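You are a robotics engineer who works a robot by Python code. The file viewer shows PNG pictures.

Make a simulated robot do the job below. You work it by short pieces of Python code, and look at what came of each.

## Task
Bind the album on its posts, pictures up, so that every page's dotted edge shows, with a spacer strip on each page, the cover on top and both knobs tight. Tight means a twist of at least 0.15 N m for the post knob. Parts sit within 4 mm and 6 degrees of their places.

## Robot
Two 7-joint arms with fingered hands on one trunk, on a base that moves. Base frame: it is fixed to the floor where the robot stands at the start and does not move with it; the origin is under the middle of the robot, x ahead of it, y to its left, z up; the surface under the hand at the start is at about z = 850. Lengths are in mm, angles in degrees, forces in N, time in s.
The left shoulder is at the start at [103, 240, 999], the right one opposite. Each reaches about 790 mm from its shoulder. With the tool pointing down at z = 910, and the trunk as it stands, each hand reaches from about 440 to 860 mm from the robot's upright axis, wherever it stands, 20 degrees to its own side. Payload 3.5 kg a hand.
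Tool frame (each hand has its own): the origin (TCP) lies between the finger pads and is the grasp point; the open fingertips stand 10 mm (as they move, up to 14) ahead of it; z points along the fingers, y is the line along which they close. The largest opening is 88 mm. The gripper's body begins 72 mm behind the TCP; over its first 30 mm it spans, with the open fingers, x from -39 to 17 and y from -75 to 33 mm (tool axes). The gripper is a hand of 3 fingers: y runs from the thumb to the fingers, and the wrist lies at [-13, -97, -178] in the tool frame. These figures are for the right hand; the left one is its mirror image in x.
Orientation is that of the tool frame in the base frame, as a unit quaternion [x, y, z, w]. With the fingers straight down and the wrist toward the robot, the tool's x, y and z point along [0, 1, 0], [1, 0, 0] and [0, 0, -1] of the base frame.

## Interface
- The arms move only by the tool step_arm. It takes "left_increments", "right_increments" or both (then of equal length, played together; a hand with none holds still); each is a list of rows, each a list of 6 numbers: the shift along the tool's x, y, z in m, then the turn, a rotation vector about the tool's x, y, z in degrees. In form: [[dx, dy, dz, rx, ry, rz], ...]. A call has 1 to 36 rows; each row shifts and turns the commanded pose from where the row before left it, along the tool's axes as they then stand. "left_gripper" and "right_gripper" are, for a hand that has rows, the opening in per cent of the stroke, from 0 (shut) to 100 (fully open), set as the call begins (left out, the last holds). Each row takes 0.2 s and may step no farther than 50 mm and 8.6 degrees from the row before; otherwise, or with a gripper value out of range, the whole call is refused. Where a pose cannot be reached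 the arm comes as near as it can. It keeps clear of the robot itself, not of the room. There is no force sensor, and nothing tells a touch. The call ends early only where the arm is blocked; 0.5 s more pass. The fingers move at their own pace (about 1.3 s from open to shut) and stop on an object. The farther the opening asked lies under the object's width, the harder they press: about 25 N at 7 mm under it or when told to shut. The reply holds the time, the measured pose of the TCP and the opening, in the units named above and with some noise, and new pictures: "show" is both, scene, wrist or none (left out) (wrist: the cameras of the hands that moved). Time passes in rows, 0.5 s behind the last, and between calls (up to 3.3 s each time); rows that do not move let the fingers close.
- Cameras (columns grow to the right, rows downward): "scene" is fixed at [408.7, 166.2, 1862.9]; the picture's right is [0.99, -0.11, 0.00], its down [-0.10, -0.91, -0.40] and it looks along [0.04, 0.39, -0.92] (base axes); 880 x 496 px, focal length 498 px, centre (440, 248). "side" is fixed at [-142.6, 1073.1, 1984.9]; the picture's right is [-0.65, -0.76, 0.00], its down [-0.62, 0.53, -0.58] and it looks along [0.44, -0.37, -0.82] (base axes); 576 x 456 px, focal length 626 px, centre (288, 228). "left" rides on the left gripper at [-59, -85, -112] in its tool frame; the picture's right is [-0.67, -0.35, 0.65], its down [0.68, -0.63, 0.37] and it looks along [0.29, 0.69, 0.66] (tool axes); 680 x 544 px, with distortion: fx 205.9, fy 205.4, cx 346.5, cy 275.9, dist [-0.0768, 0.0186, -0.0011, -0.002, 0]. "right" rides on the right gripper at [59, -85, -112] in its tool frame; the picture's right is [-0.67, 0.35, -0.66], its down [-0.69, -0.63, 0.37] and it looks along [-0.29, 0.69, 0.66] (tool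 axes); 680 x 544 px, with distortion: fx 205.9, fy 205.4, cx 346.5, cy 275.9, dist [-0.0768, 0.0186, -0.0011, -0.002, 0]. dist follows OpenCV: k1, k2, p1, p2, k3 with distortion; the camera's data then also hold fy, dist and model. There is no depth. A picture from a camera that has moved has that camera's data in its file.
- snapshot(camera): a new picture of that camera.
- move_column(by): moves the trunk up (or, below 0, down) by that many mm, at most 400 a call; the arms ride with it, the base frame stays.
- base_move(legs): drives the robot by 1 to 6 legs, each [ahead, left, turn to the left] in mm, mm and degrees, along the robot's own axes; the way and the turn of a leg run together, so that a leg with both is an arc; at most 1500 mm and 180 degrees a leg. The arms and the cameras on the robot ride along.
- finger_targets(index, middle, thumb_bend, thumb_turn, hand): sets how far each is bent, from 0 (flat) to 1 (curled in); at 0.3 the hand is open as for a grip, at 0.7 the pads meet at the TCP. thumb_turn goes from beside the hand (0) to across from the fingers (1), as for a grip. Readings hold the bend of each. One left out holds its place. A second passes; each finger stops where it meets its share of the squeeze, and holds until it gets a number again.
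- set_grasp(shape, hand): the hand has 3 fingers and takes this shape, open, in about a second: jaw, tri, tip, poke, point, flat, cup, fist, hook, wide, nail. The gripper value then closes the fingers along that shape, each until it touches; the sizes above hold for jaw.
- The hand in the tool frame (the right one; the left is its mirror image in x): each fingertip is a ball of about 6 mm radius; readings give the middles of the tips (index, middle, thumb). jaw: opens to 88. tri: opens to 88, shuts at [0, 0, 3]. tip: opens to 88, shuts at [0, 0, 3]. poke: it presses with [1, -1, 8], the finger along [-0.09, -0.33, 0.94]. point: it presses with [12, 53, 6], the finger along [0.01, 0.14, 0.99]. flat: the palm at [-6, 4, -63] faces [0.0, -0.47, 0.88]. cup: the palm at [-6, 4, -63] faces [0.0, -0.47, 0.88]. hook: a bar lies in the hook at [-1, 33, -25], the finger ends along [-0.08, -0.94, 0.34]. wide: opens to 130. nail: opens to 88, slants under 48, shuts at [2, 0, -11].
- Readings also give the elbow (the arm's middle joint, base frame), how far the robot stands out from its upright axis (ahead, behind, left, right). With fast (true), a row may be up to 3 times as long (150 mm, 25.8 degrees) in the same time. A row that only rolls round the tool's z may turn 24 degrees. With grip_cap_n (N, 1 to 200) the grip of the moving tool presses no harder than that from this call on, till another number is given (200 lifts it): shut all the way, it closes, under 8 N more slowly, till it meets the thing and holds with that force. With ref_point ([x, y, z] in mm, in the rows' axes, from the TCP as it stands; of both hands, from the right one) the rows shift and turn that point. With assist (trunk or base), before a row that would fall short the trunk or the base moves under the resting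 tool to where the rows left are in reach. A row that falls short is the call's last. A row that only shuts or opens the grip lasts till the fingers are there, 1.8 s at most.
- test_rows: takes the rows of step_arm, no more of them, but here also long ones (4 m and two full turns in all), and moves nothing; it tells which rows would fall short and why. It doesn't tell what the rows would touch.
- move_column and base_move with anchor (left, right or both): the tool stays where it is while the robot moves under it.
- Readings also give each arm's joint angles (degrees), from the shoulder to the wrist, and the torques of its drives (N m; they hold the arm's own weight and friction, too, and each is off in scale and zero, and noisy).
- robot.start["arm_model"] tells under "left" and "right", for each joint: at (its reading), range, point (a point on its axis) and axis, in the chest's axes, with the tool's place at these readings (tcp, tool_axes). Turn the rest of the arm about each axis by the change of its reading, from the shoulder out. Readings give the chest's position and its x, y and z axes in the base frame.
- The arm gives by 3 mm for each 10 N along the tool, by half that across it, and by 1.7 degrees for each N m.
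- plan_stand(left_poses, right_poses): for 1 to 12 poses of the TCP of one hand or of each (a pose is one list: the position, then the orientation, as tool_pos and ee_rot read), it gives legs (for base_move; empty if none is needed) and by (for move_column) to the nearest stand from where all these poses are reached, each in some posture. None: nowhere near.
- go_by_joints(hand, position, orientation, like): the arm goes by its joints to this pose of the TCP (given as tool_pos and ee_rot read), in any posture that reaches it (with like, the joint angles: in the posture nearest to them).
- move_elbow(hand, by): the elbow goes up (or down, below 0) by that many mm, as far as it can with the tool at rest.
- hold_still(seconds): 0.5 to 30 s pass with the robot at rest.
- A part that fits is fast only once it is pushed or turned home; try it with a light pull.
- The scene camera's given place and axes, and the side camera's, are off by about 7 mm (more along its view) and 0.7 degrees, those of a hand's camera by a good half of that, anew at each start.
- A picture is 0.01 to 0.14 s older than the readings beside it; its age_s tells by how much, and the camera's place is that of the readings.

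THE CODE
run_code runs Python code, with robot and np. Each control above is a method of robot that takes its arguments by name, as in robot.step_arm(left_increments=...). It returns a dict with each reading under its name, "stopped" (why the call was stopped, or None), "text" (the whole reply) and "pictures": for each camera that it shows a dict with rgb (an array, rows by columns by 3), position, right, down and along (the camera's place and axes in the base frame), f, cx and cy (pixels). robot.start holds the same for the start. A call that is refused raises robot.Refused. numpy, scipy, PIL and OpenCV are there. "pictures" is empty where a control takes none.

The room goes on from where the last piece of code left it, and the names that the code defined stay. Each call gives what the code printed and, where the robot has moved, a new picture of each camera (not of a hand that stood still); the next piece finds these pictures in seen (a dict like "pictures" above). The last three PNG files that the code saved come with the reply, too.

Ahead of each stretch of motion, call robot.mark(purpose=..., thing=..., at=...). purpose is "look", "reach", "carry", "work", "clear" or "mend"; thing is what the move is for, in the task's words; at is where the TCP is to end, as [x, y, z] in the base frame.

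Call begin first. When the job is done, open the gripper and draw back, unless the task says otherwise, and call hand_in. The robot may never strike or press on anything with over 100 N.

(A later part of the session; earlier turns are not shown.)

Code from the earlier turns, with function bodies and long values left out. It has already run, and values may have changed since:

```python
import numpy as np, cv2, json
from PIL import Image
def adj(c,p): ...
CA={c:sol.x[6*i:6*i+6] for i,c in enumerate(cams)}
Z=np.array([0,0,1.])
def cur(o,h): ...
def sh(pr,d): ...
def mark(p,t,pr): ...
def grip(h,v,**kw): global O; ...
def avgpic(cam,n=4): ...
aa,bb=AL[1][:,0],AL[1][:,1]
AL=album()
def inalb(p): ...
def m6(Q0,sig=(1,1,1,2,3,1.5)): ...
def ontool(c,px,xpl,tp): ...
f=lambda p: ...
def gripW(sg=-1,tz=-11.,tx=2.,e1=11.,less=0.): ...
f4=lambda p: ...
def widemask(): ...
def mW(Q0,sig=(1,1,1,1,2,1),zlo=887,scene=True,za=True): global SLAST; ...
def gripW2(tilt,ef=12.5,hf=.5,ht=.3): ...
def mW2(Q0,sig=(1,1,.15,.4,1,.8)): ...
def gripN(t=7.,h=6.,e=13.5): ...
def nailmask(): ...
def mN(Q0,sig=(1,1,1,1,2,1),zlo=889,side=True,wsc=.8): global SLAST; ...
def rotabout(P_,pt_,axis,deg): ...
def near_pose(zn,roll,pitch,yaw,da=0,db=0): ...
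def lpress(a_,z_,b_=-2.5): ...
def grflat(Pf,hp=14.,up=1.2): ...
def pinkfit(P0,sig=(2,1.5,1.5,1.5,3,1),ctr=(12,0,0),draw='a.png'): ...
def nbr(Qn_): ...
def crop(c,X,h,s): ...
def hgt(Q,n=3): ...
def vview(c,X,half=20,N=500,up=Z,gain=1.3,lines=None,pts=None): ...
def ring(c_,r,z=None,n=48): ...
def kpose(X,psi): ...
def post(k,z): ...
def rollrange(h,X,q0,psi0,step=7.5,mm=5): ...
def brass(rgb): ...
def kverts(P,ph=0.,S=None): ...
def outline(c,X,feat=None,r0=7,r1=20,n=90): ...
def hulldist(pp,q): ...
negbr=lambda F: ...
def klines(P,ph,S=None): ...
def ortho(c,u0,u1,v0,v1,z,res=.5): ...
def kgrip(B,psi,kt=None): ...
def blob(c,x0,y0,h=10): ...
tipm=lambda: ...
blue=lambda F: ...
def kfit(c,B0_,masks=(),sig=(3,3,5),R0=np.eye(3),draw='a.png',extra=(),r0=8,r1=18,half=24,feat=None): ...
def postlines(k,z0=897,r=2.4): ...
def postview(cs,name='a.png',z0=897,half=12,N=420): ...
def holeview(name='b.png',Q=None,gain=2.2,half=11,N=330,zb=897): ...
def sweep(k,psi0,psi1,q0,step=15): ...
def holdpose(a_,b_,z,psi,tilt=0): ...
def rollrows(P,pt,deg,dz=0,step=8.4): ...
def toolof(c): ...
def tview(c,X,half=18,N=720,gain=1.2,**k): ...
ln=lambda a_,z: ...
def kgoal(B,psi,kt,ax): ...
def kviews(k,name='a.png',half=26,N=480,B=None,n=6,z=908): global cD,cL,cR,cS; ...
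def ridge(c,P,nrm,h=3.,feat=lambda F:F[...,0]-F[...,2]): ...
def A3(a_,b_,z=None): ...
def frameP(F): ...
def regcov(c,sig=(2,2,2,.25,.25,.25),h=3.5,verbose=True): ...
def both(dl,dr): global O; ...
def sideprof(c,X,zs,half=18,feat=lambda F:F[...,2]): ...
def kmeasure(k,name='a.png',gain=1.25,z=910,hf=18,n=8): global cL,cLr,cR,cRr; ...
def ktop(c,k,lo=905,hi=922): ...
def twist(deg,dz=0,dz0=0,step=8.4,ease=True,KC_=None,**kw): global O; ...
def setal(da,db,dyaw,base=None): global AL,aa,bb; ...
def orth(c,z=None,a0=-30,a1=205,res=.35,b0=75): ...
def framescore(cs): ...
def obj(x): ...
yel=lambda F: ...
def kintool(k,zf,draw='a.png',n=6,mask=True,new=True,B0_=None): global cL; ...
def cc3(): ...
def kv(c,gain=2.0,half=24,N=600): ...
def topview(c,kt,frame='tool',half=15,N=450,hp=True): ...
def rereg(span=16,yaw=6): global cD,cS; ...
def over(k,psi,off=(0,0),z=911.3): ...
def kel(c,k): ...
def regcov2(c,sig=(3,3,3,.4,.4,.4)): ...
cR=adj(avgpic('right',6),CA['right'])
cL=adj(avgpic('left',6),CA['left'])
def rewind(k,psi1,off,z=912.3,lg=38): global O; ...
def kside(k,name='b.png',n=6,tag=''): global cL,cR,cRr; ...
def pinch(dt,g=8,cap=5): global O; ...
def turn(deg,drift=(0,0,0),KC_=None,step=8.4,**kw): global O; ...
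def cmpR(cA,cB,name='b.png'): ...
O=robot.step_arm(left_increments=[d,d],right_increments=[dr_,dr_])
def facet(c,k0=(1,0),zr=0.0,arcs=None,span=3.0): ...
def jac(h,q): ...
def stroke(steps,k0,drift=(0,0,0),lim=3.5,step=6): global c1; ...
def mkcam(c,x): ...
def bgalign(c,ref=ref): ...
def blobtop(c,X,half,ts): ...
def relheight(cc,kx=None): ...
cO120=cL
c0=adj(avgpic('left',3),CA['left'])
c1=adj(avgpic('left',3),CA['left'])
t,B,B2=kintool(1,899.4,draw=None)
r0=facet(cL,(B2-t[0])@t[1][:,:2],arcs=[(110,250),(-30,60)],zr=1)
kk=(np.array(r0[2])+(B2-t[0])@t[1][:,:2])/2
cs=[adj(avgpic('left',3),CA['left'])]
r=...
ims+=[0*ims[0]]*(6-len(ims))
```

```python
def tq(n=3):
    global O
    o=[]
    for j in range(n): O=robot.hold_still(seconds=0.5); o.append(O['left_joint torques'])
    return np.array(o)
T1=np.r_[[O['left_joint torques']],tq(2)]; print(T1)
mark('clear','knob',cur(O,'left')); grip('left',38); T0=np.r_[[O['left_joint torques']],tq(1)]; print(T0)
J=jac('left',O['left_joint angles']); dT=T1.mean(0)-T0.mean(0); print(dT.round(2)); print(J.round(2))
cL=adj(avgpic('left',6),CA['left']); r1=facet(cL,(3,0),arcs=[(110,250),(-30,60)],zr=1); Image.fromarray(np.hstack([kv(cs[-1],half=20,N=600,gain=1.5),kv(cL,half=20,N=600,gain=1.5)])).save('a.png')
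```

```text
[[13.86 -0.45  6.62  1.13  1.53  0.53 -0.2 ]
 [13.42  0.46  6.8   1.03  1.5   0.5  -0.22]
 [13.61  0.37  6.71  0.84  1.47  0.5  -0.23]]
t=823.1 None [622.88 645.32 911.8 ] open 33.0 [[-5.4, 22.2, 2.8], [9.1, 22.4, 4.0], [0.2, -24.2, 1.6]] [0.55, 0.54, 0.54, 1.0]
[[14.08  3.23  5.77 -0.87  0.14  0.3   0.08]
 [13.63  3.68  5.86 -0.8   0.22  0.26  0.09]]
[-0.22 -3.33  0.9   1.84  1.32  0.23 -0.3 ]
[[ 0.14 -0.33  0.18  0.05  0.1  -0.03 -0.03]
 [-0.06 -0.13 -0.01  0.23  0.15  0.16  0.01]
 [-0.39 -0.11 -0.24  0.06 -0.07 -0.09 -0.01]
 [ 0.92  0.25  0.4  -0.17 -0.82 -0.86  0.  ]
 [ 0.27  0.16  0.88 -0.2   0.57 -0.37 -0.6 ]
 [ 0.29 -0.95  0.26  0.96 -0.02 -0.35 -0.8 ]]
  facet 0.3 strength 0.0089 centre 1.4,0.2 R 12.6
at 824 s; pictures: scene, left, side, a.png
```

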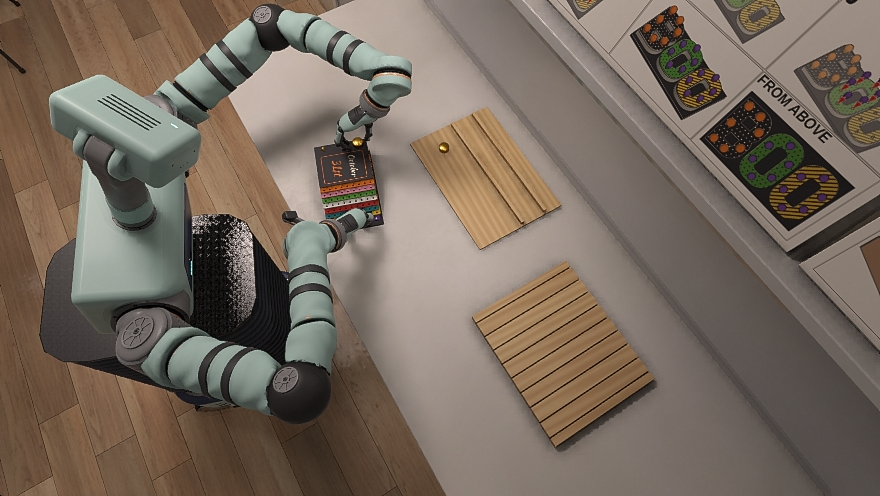

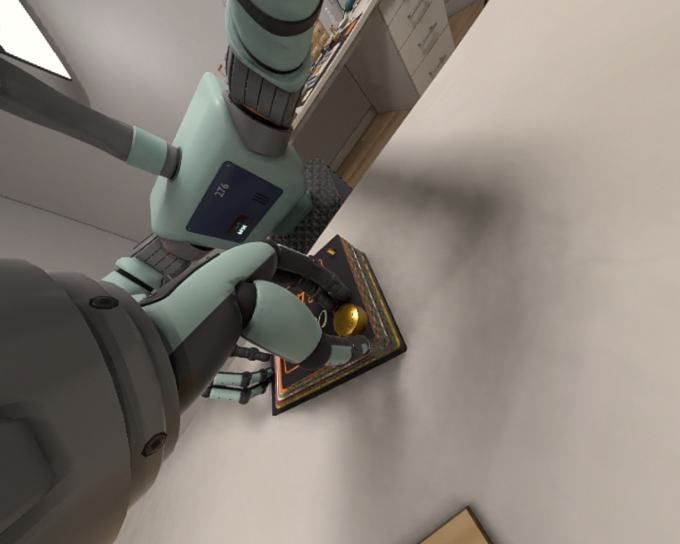

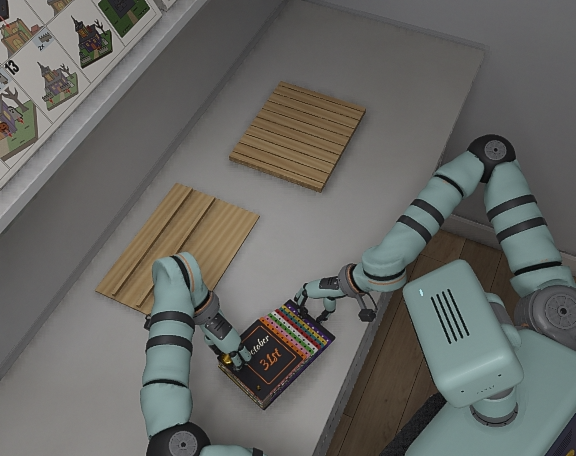

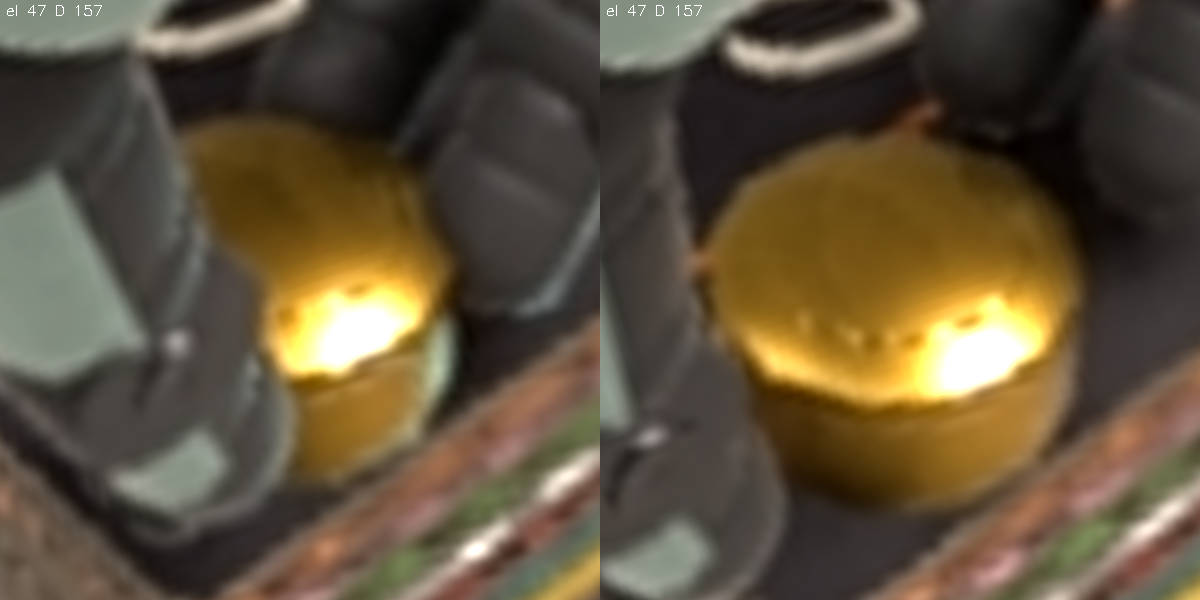

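```python
def wrench(dT,q,kx=(2,0,2),sm=.06,sig=(.5,.5,.3,.3,.1,.1,.025)):
    J=jac('left',q); p=np.array(kx)/1000; A=J.T.copy()
    S=np.array([[0,-p[2],p[1]],[p[2],0,-p[0]],[-p[1],p[0],0]]); A[:,:3]+=A[:,3:]@S     # forces act at the knob
    w=1/np.array(sig); Aw=np.r_[A*w[:,None],np.eye(6)[3:5]/sm]; bw=np.r_[dT*w,0,0]; x=np.linalg.lstsq(Aw,bw,rcond=None)[0]; C=np.linalg.inv(Aw.T@Aw)
    print('  F',x[:3].round(1),'M',x[3:].round(3),'+-',np.sqrt(np.diag(C))[3:].round(3),'resid',(dT-A@x).round(2)); return x
x=wrench(dT,O['left_joint angles'],(3,0.5,2)); print(jac('left',O['left_joint angles'])[:,6].round(4))
x=wrench(dT,O['left_joint angles'],(3,0.5,2),sm=.2)
x=wrench(dT,O['left_joint angles'],(3,0.5,2),sm=.01)
```

```text
F [7.6 4.7 2.4] M [0.   0.   0.12] +- [0.06 0.06 0.06] resid [-0.12  0.2   0.1   0.12  0.   -0.02  0.  ]
[-0.03  0.01 -0.01  0.   -0.6  -0.8 ]
  F [7.5 4.9 2.4] M [0.04 0.03 0.1 ] +- [0.17 0.15 0.1 ] resid [-0.12  0.18  0.1   0.1   0.   -0.02  0.  ]
  F [7.6 4.7 2.4] M [0.   0.   0.12] +- [0.01 0.01 0.05] resid [-0.12  0.21  0.11  0.12  0.   -0.02  0.  ]
at 824 s; pictures: none, as the robot has not moved
```

```python
def psinow(): y=cur(O,'left')[1][:,1]; return np.degrees(np.arctan2(-y@bb,y@aa))%360
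def tighten(deg,dt,kc=(0.6,0,10),drift=(-.3,-.3,.3),cap=25,g=6,name='a.png',nt=1):
    global cL,T1,T0
    pinch(dt,g=g,cap=cap); c0=adj(avgpic('left',2),CA['left'])
    turn(deg,drift,KC_=kc,step=4); T1=np.r_[[O['left_joint torques']],tq(nt)]; c1=adj(avgpic('left',3),CA['left']); r=facet(c1,kc[:2],zr=.5,arcs=[(150,245),(5,55)])
    mark('clear','knob',cur(O,'left')); grip('left',38); T0=np.array([O['left_joint torques']]); print(T1,T0)
    x=wrench(T1.mean(0)-T0.mean(0),O['left_joint angles'],(r[2][0],r[2][1],2))
    cL=adj(avgpic('left',6),CA['left']); r1=facet(cL,kc[:2],arcs=[(110,250),(-30,60)],zr=1,span=4); print('album phase',round((r1[0]+psinow())%30,1),'tcp',inalb(cur(O,'left')[0]))
    Image.fromarray(np.hstack([kv(c,half=20,N=600,gain=1.6) for c in(c0,c1,cL)])).save(name); return r1[2]
k=tighten(40,(1.2,0.2,0.3))
```

```text
t 826.1 [-2.2, 39.9, 911.1] [[-8.7, 13.6, 3.5], [10.8, 14.9, 4.4], [0.8, -16.7, 2.8]] 10.4 (array([2. , 0.3]), np.float64(17.0))
t=828.8 None psi 119.9 tcp [0.1, 36.9, 910.3] tips [[-5.6, 16.0, 4.6], [9.5, 13.1, 3.8], [-8.2, -14.6, 2.2]] open 10.2 (array([-0.8,  0.2]), np.float64(16.5)) tq [0.64, 0.42, -0.07]
  facet 13.3 strength 0.0038 centre 1.4,2.8 R 12.3
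t=830.4 None [622.88 643.89 910.9 ] open 33.2 [[-4.9, 22.6, 2.7], [8.3, 22.0, 2.6], [-0.5, -22.8, 1.7]] [0.55, 0.55, 0.55, 1.0]
[[15.12  1.75  6.38 -1.42  0.64  0.42 -0.07]
 [15.28  2.11  6.68 -1.66  0.56  0.34 -0.05]] [[13.3   2.62  5.23 -1.88  0.04  0.18  0.08]]
  F [ 3.1 -1.2 -2.9] M [ 0.01 -0.01  0.09] +- [0.06 0.06 0.06] resid [ 0.4   0.13 -0.09  0.25  0.03 -0.05  0.  ]
  facet 17.6 strength 0.0051 centre 0.0,3.0 R 12.6
album phase 17.5 tcp [1.7, 37.9, 910.9]
at 830 s; pictures: scene, left, side, a.png
```

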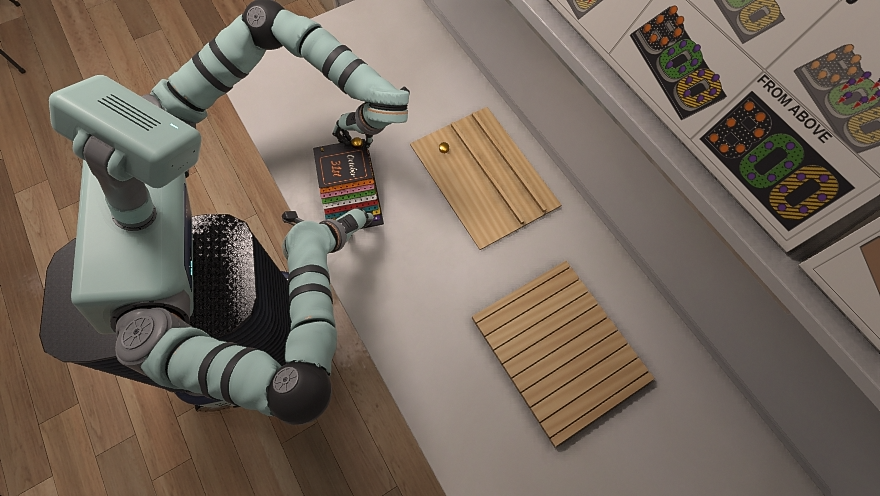

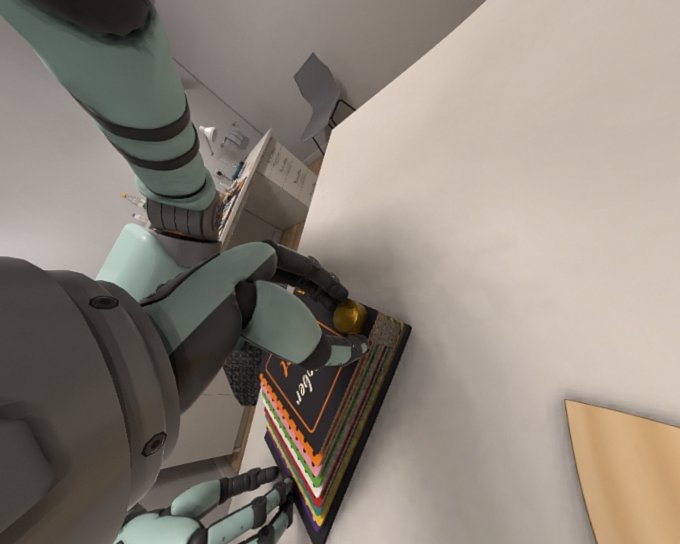

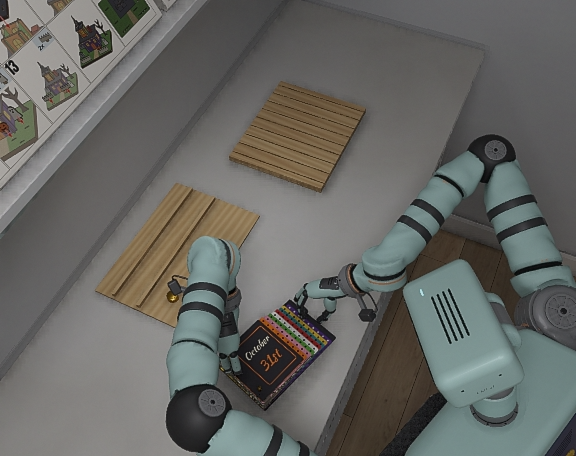

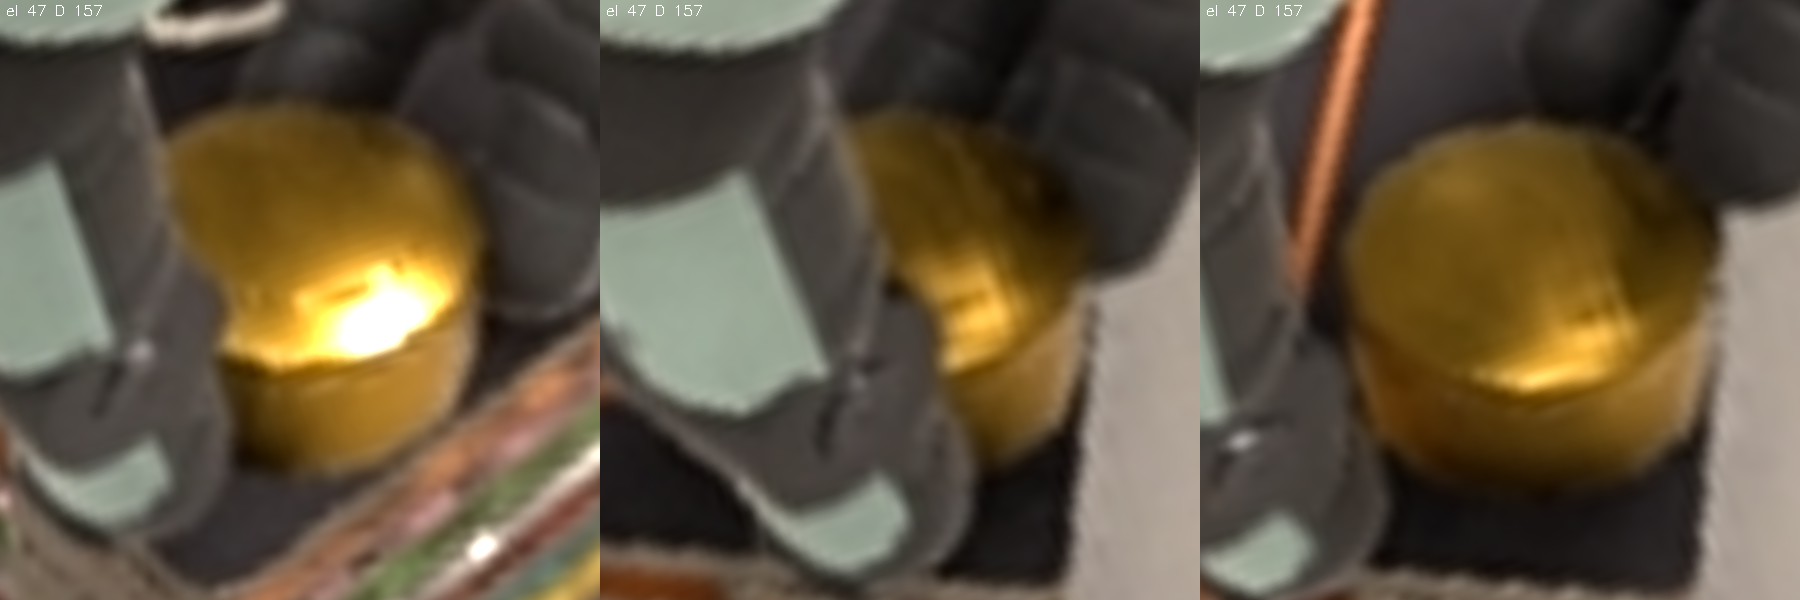

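```python
rereg(span=8,yaw=3)
KC=np.array([-1.5,0.5,10.0])
a=cur(O,'left'); kb=inalb(a[0]+a[1]@np.array([0.0,3.0,0])); print('knob by hand',kb)
rewind(1,50,(kb[0]+0.8,kb[1]-40+0.6),z=910.6,lg=36)
t,B,B2=kintool(1,899.4,draw=None); r0=facet(cL,(B2-t[0])@t[1][:,:2],arcs=[(110,250),(-30,60)],zr=0); print('album phase',round((r0[0]+psinow())%30,1),inalb(cur(O,'left')[0]))
Image.fromarray(kv(cL,half=20,N=600,gain=1.6)).save('a.png')
```

```text
album moved [ 0.15 -3.3   1.4 ] score 1928 posts mid [584.6 659.1   0. ] from start 12.7 yaw -0.0
knob by hand [1.0, 38.6, 910.9]
t 833.0 tcp [1.9, 41.1, 910.6] open 32.1 q [106, 67, -73, 86, -84, 119, 48]
  knob [620.59 641.9  895.82] facet 13.6 n 67 inliers 47
  free depth: tool [ 1.49  3.31 14.46] alb [5.1, 39.6, 895.8] | at foot z 899.4 : tool [-0.38  0.79 10.87] alb [2.1, 40.3, 899.4] | tcp [1.8, 41.2, 910.3]
  facet 3.3 strength 0.0158 centre -0.4,0.6 R 12.6
album phase 23.3 [1.9, 41.1, 910.6]
at 833 s; pictures: scene, left, side, a.png
```

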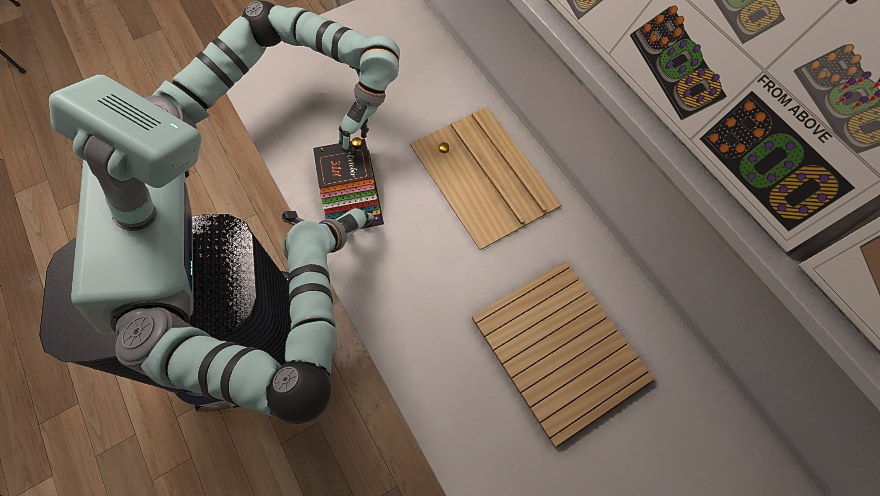

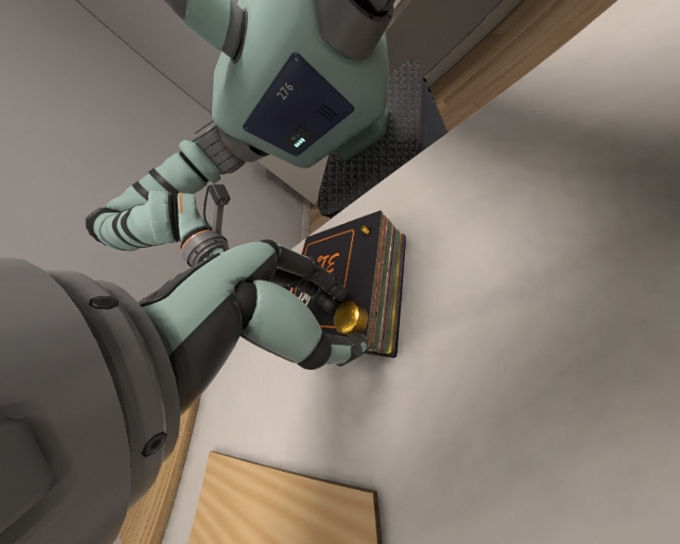

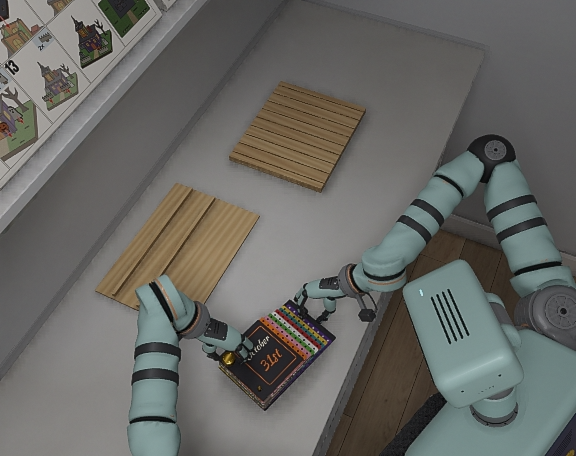

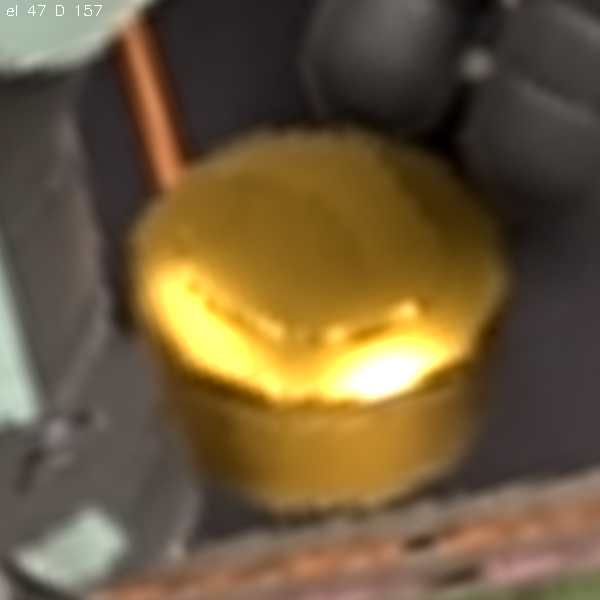

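```python
Tb=np.array(O['left_joint torques'])
pinch((1.3,0.5,0.7),g=8,cap=16); cs=[adj(avgpic('left',2),CA['left'])]; print(O['left_joint torques'],Tb)
for j in range(3):
    turn(10,(-.1,-.1,0.1),KC_=(-1.3,0,10),step=4); cs.append(adj(avgpic('left',2),CA['left'])); r=facet(cs[-1],(-1.5,1.5),zr=0,arcs=[(150,245),(5,55)]); wrench(np.array(O['left_joint torques'])-Tb,O['left_joint angles'],(-1.5,1,2),sig=(2,2,1,1,.2,.2,.025))
    if O['left_fingertips'][2][0]<-4 or np.linalg.norm(r[2]-[-1.5,1.5])>3.5: print('stop'); break
Image.fromarray(np.hstack([kv(c,half=18,N=480,gain=1.5) for c in cs])).save('a.png')
```

```text
t 835.5 [4.7, 41.4, 909.8] [[-6.1, 15.3, 5.2], [9.1, 11.1, 3.7], [-0.8, -18.6, 3.8]] 10.9 (array([-2.6, -1.5]), np.float64(17.2))
[11.74, 4.37, 5.55, -0.5, -0.18, 0.12, 0.06] [12.66  4.18  6.4  -0.09  0.32  0.15  0.07]
t=836.6 None psi 59.7 tcp [5.2, 41.2, 909.7] tips [[-4.8, 16.3, 4.6], [10.4, 10.2, 3.8], [-1.2, -18.3, 5.1]] open 10.8 (array([-2.9, -1. ]), np.float64(17.4)) tq [-0.45, 0.36, 0.05]
  facet 0.6 strength 0.0112 centre -2.9,0.1 R 12.6
  F [-5.5 -2.1  2. ] M [-0.   -0.    0.18] +- [0.06 0.06 0.08] resid [ 1.13 -1.   -0.42 -0.29 -0.01  0.02 -0.  ]
t=837.6 None psi 69.9 tcp [4.9, 42.4, 910.4] tips [[-4.8, 16.3, 4.6], [10.0, 8.9, 3.0], [-3.2, -17.7, 4.1]] open 10.8 (array([-4.1, -0.7]), np.float64(17.0)) tq [-0.55, 0.43, 0.12]
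  facet 29.9 strength 0.0127 centre -3.9,0.3 R 12.6
  F [-7.3 -2.5 -0.7] M [-0.   -0.    0.19] +- [0.06 0.06 0.09] resid [ 1.16 -1.45 -0.59 -0.56 -0.    0.03 -0.  ]
t=838.7 None psi 80.0 tcp [5.4, 42.0, 910.5] tips [[-3.7, 16.8, 5.4], [10.0, 8.9, 3.0], [-3.2, -18.6, 2.1]] open 10.7 (array([-4.8, -0.9]), np.float64(17.8)) tq [-1.12, 0.03, 0.19]
  facet 21.3 strength 0.0108 centre -4.5,0.5 R 12.6
  F [-9.7 -2.1  1.8] M [-0.   -0.    0.17] +- [0.06 0.06 0.1 ] resid [ 1.08 -1.24 -0.65 -0.57  0.    0.02 -0.  ]
at 839 s; pictures: scene, left, side, a.png
```

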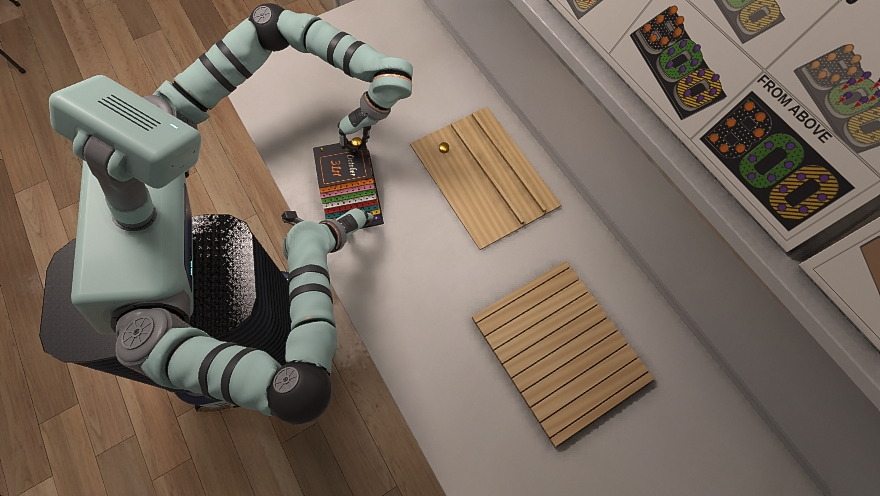

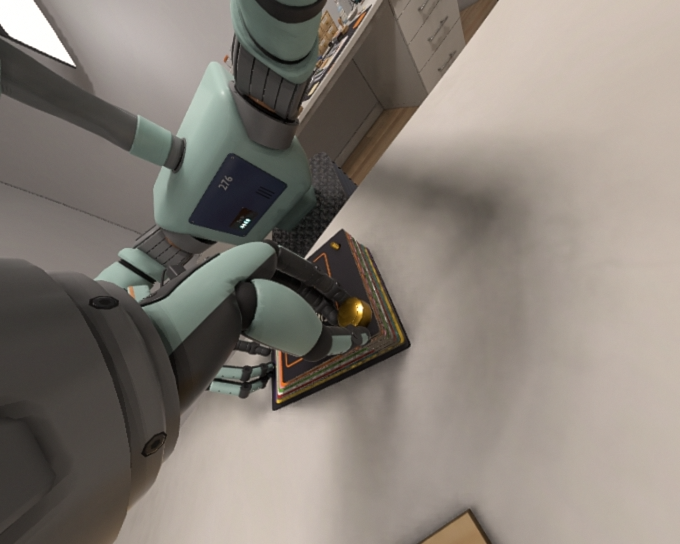

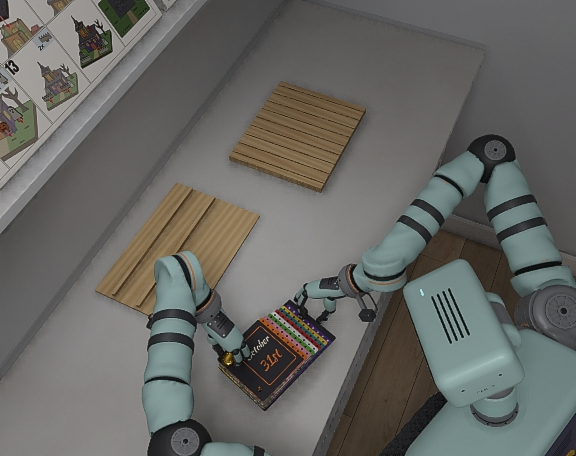

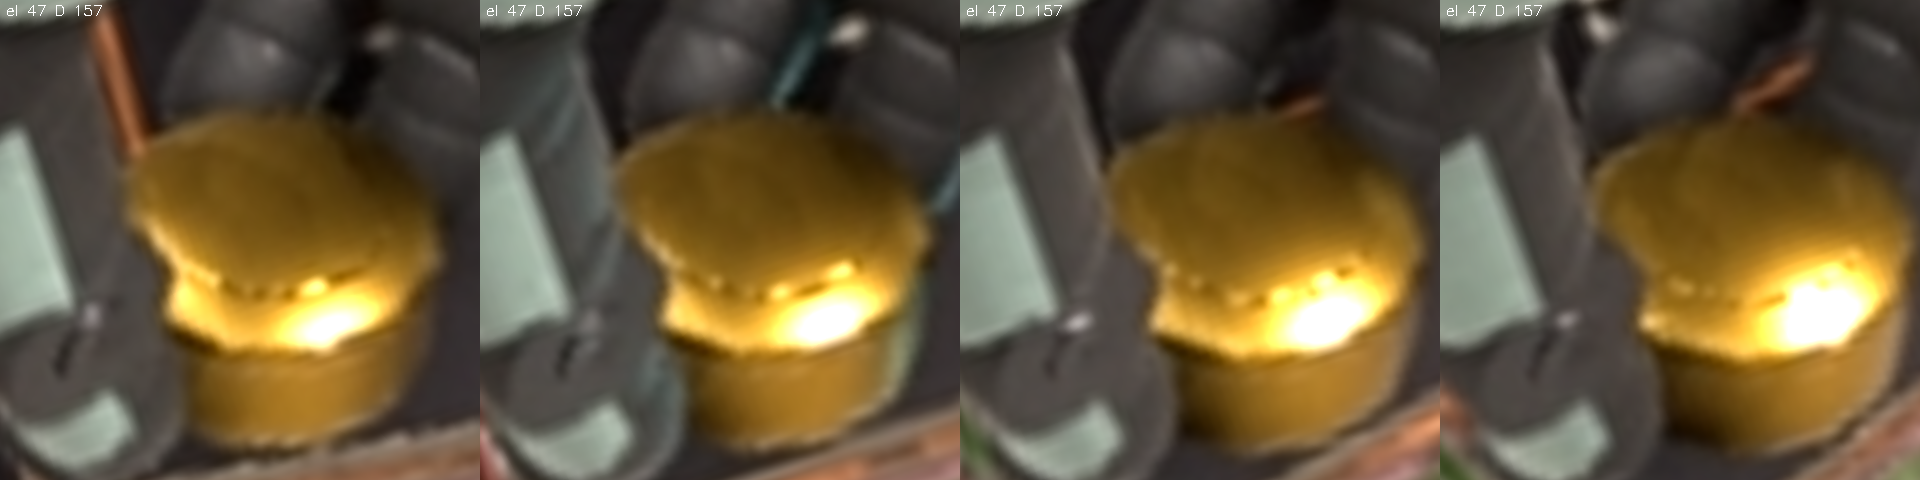

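```python
def release(kc,name='a.png',nt=1):
    global cL,T1,T0
    T1=np.r_[[O['left_joint torques']],tq(nt)]
    mark('clear','knob',cur(O,'left')); grip('left',38); T0=np.r_[[O['left_joint torques']],tq(nt)]; print(T1,T0)
    x=wrench(T1.mean(0)-T0.mean(0),O['left_joint angles'],(kc[0],kc[1],2))
    cL=adj(avgpic('left',6),CA['left']); r1=facet(cL,kc,arcs=[(110,250),(-30,60)],zr=0,span=4); print('album phase',round((r1[0]+psinow())%30,1),'tcp',inalb(cur(O,'left')[0]))
    Image.fromarray(kv(cL,half=20,N=600,gain=1.6)).save(name); return r1[2]
k=release((-4.5,0.3))
```

```text
t=840.5 None [621.8  642.29 910.1 ] open 32.6 [[-4.8, 23.1, 3.1], [8.7, 22.3, 2.8], [0.2, -23.1, 2.1]] [0.55, 0.55, 0.55, 1.0]
[[11.89  6.05  3.53 -1.28 -1.12  0.03  0.19]
 [11.77  5.54  3.82 -1.35 -0.84  0.25  0.18]] [[13.98  3.09  5.6  -0.65  0.19  0.24  0.06]
 [13.54  3.78  5.72 -0.8   0.21  0.27  0.09]]
  F [-7.9 -1.4  2.2] M [-0.01  0.    0.11] +- [0.06 0.06 0.06] resid [-0.13 -0.1  -0.01 -0.15  0.    0.02 -0.  ]
  facet 23.4 strength 0.0151 centre -1.5,2.1 R 12.6
album phase 13.6 tcp [4.4, 40.6, 910.1]
at 841 s; pictures: scene, left, side, a.png
```

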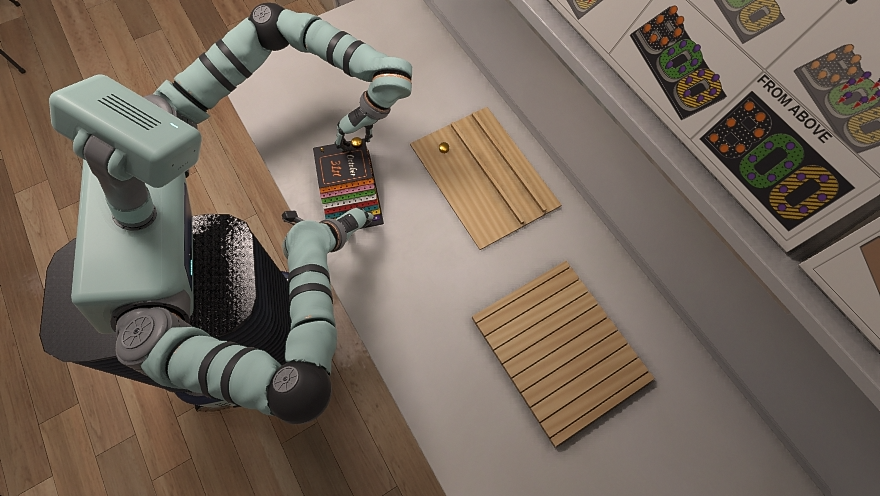

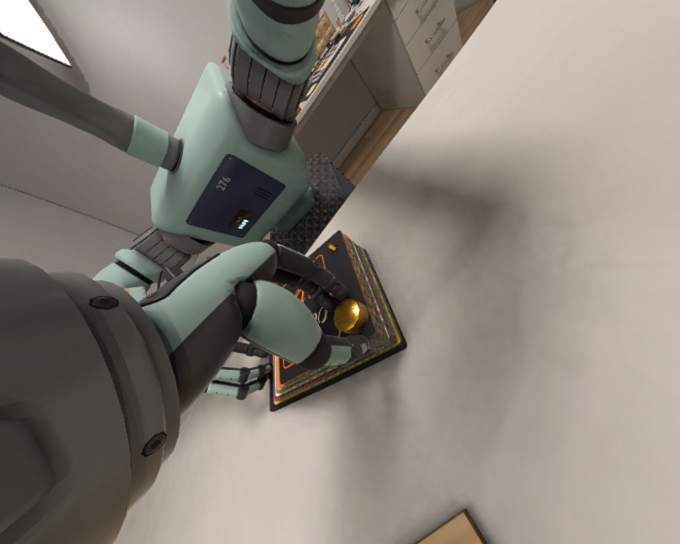

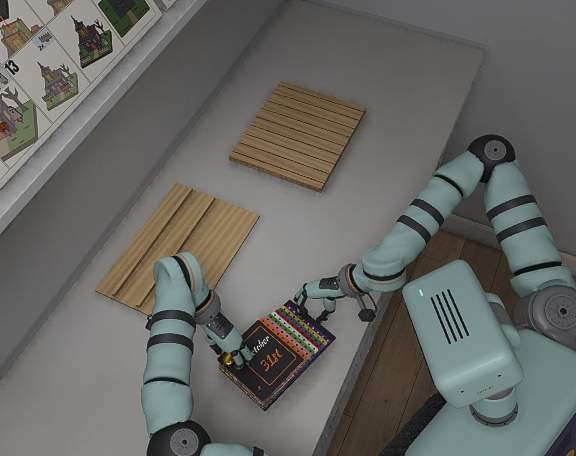

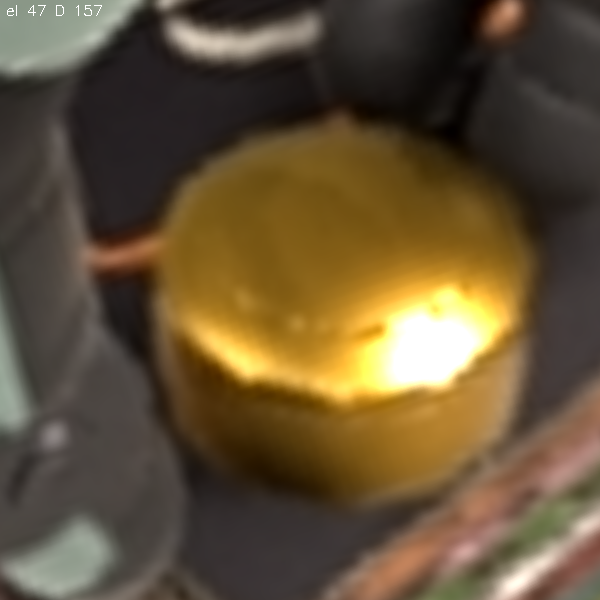

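```python
a=cur(O,'left'); dt=np.array([1.8,1.8,0.4]); d=[float(x)/2000 for x in dt]+[0.,0.,0.]; dr_=[float(x) for x in cur(O,'right')[1].T@(-1.0*Z)/1000]+[0.,0.,0.]
mark('reach','knob',sh(a,a[1]@dt))
O=robot.step_arm(left_increments=[d,d],right_increments=[dr_,dr_]); Tb=np.array(O['left_joint torques'])
grip('left',2,grip_cap_n=30); print(cc3(),O['left_joint torques'],O['right_fingertips'],O['right_joint torques'])
cs=[adj(avgpic('left',2),CA['left'])]; r=facet(cs[-1],(-3,1),zr=0,arcs=[(150,245),(5,55)]); print('album phase',round((r[0]+psinow())%30,1))
for j in range(3):
    if np.linalg.norm(r[2]-[-3,1])>3.6 or O['left_fingertips'][2][0]<-6: print('stop'); break
    turn(10,(-.1,-.1,0.1),KC_=(-3,0,10),step=4); cs.append(adj(avgpic('left',2),CA['left'])); r=facet(cs[-1],r[2],zr=0,arcs=[(150,245),(5,55)]); print('album phase',round((r[0]+psinow())%30,1))
    wrench(np.array(O['left_joint torques'])-T0.mean(0),O['left_joint angles'],(r[2][0],r[2][1],2),sig=(1,1,.6,.6,.15,.15,.025))
Image.fromarray(np.hstack([kv(c,half=20,N=480,gain=1.5) for c in cs])).save('a.png')
```

```text
t=843.9 None [619.33 641.24 909.8 ] open 17.3 [[-5.2, 14.7, 3.0], [8.2, 8.3, 2.3], [-0.2, -19.6, 2.8]] [0.61, 0.68, 0.59, 1.0]
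(array([-5.3, -2.8]), np.float64(17.5)) [12.46, 2.63, 4.88, -0.81, 0.01, 0.05, -0.02] [[4.7, 14.4, 3.6], [-9.5, 14.8, 3.0], [1.2, -15.4, 1.1]] [7.28, -1.47, -1.21, 1.63, 1.59, 0.11, -0.06]
  facet 23.6 strength 0.0097 centre -4.4,-1.0 R 12.6
album phase 13.6
t=845.2 None psi 90.2 tcp [9.9, 38.0, 911.0] tips [[-6.4, 15.5, 5.1], [9.1, 3.0, 1.7], [1.2, -16.9, 3.7]] open 4.3 (array([-7.6, -1.9]), np.float64(17.4)) tq [-1.08, -0.18, 0.17]
  facet 17.3 strength 0.0127 centre -7.4,-1.0 R 12.6
album phase 17.5
  F [-7.2 -1.3  2.8] M [-0.  -0.   0.1] +- [0.06 0.06 0.09] resid [ 0.29 -0.76 -0.27 -0.32 -0.02  0.04 -0.  ]
stop
at 845 s; pictures: scene, left, side, a.png
```

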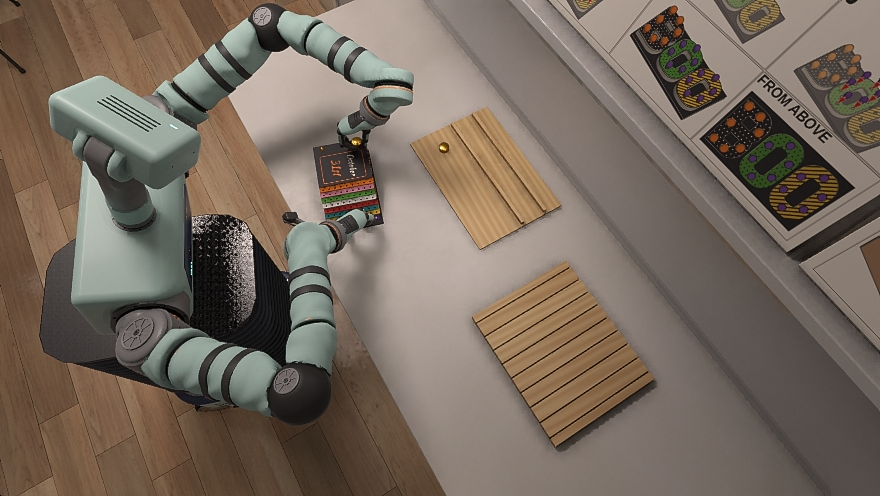

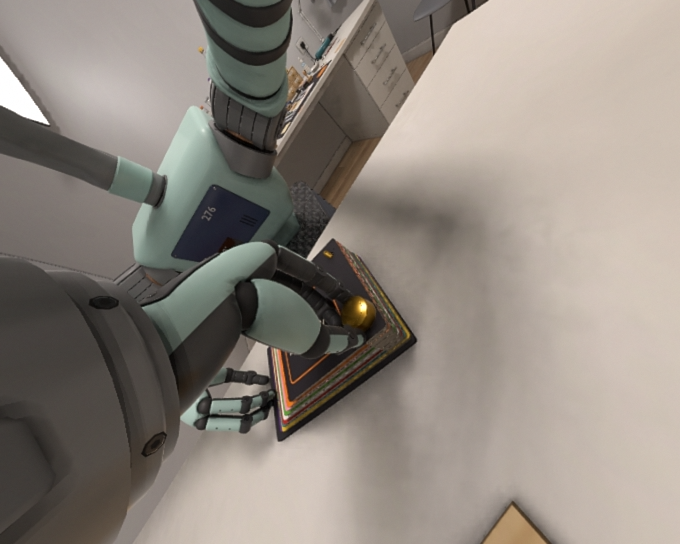

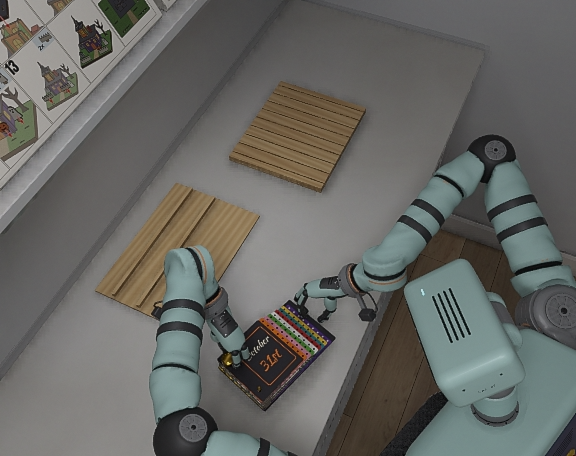

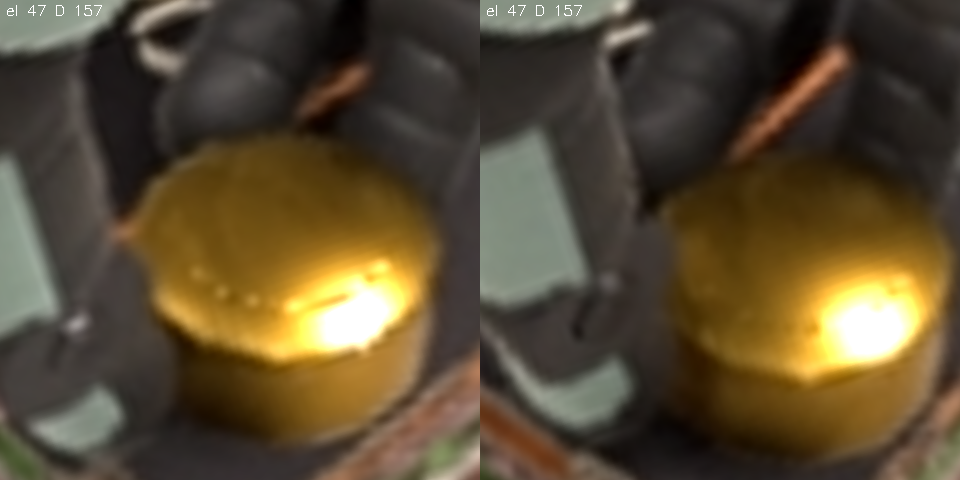

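```python
O=robot.finger_targets(middle=0.5,hand='left'); print(O['t'],O['left_fingertips'],O['left_opening'],O['left_bend'],O['left_joint torques'])
def look2(k,base=None):
    c=adj(avgpic('left',2),CA['left']); cs.append(c); r=facet(c,k,zr=0,arcs=[(140,245),(-10,60)]); print('  album phase',round((r[0]+psinow())%30,1))
    wrench(np.array(O['left_joint torques'])-T0.mean(0),O['left_joint angles'],(r[2][0],r[2][1],2),sig=(1,1,.6,.6,.15,.15,.025)); return r[2]
cs=[]; k=look2((-7,-1))
Image.fromarray(np.hstack([kv(c,half=24,N=480,gain=1.5) for c in cs])).save('a.png')
```

```text
846.3 [[-5.0, 14.7, 4.5], [9.0, 27.8, 3.3], [4.3, -16.2, 4.1]] 17.0 [0.59, 0.5, 0.67, 1.0] [12.09, 4.5, 3.96, -1.46, -0.9, -0.28, 0.16]
  facet 23.1 strength 0.0103 centre -7.0,-0.8 R 12.6
  album phase 23.4
  F [-5.1 -1.8  3.1] M [-0.   -0.    0.01] +- [0.06 0.06 0.09] resid [-0.02 -0.46 -0.04 -0.18 -0.02  0.03 -0.  ]
at 846 s; pictures: scene, left, side, a.png
```

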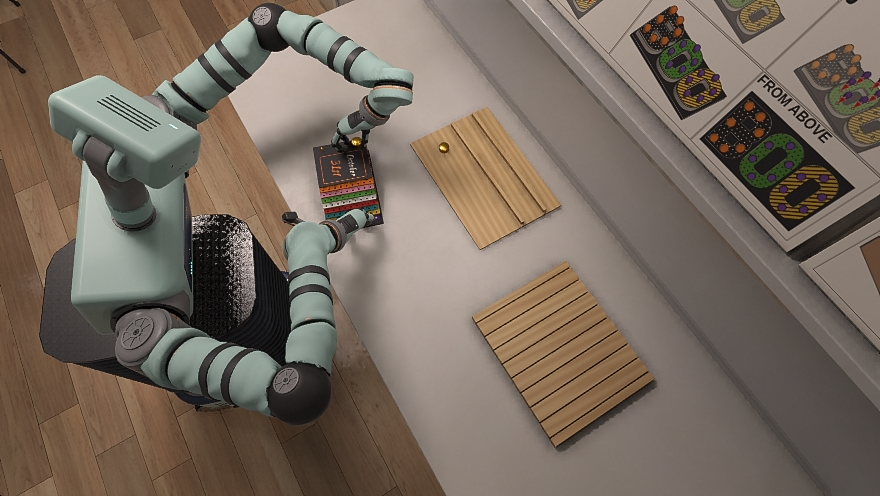

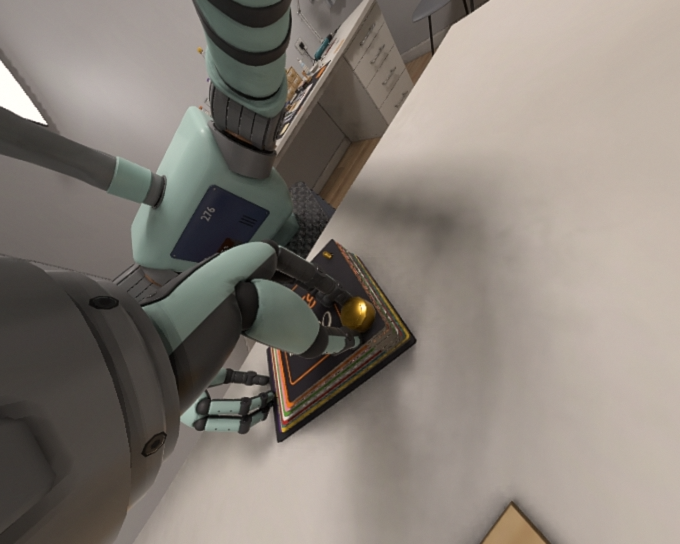

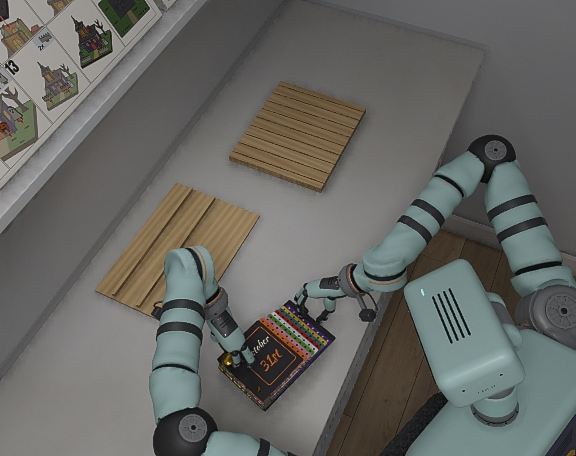

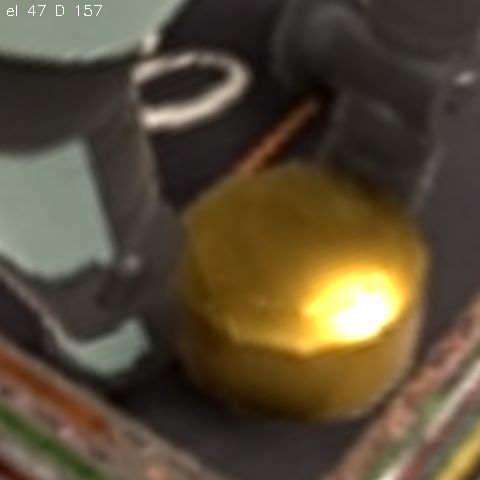

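```python
def turn2(deg,k,dx=0,dy=0,dz=0):
    a=cur(O,'left'); turn(deg,(a[1]@np.array([dx,dy,dz]))@AL[1],KC_=(k[0],k[1],10),step=4)
turn2(10,k,dx=-2.0); k=look2(k+[1,0])
for j in range(2):
    if k[0]<-9 or O['left_fingertips'][2][0]<-6: print('stop'); break
    turn2(10,k,dx=-0.5 if k[0]<-5 else 0); k=look2(k)
Image.fromarray(np.hstack([kv(c,half=24,N=480,gain=1.5) for c in cs])).save('a.png')
```

```text
t=847.7 None psi 100.0 tcp [7.9, 35.9, 910.9] tips [[-4.0, 14.9, 5.3], [9.0, 27.8, 3.3], [3.3, -15.2, 4.6]] open 16.3 (array([19.1,  4.6]), np.float64(25.3)) tq [-1.05, -0.07, 0.2]
  facet 15.1 strength 0.0077 centre -8.6,-0.8 R 12.3
  album phase 25.1
  F [-8.4  1.3  2.8] M [-0.01  0.    0.15] +- [0.06 0.06 0.09] resid [ 0.24 -0.68 -0.39 -0.5  -0.    0.04 -0.  ]
t=848.7 None psi 109.7 tcp [4.9, 35.8, 910.2] tips [[-3.8, 14.8, 4.5], [9.0, 27.8, 3.3], [0.7, -15.3, 4.2]] open 15.0 (array([21.1,  3.1]), np.float64(27.5)) tq [-1.28, -0.31, 0.21]
  facet 12.9 strength 0.0020 centre -8.8,-2.6 R 12.3
  album phase 2.5
  F [-8.8  1.3  2.9] M [-0.01 -0.    0.17] +- [0.06 0.06 0.1 ] resid [ 0.3  -1.03 -0.41 -0.49 -0.02  0.05 -0.  ]
t=849.7 None psi 120.0 tcp [0.8, 35.4, 908.6] tips [[-5.1, 1.1, 1.2], [9.0, 27.8, 3.3], [1.1, 1.3, -0.7]] open 0.0 (array([-2.5, 16.8]), np.float64(15.9)) tq [0.01, 0.16, 0.11]
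  facet 22.8 strength 0.0035 centre -11.6,-5.4 R 12.3
  album phase 22.8
  F [-0.7 -0.8 -0.2] M [-0.01  0.   -0.03] +- [0.06 0.06 0.1 ] resid [-0.06 -0.64 -0.23 -0.52 -0.01  0.05 -0.  ]
at 850 s; pictures: scene, left, side, a.png
```

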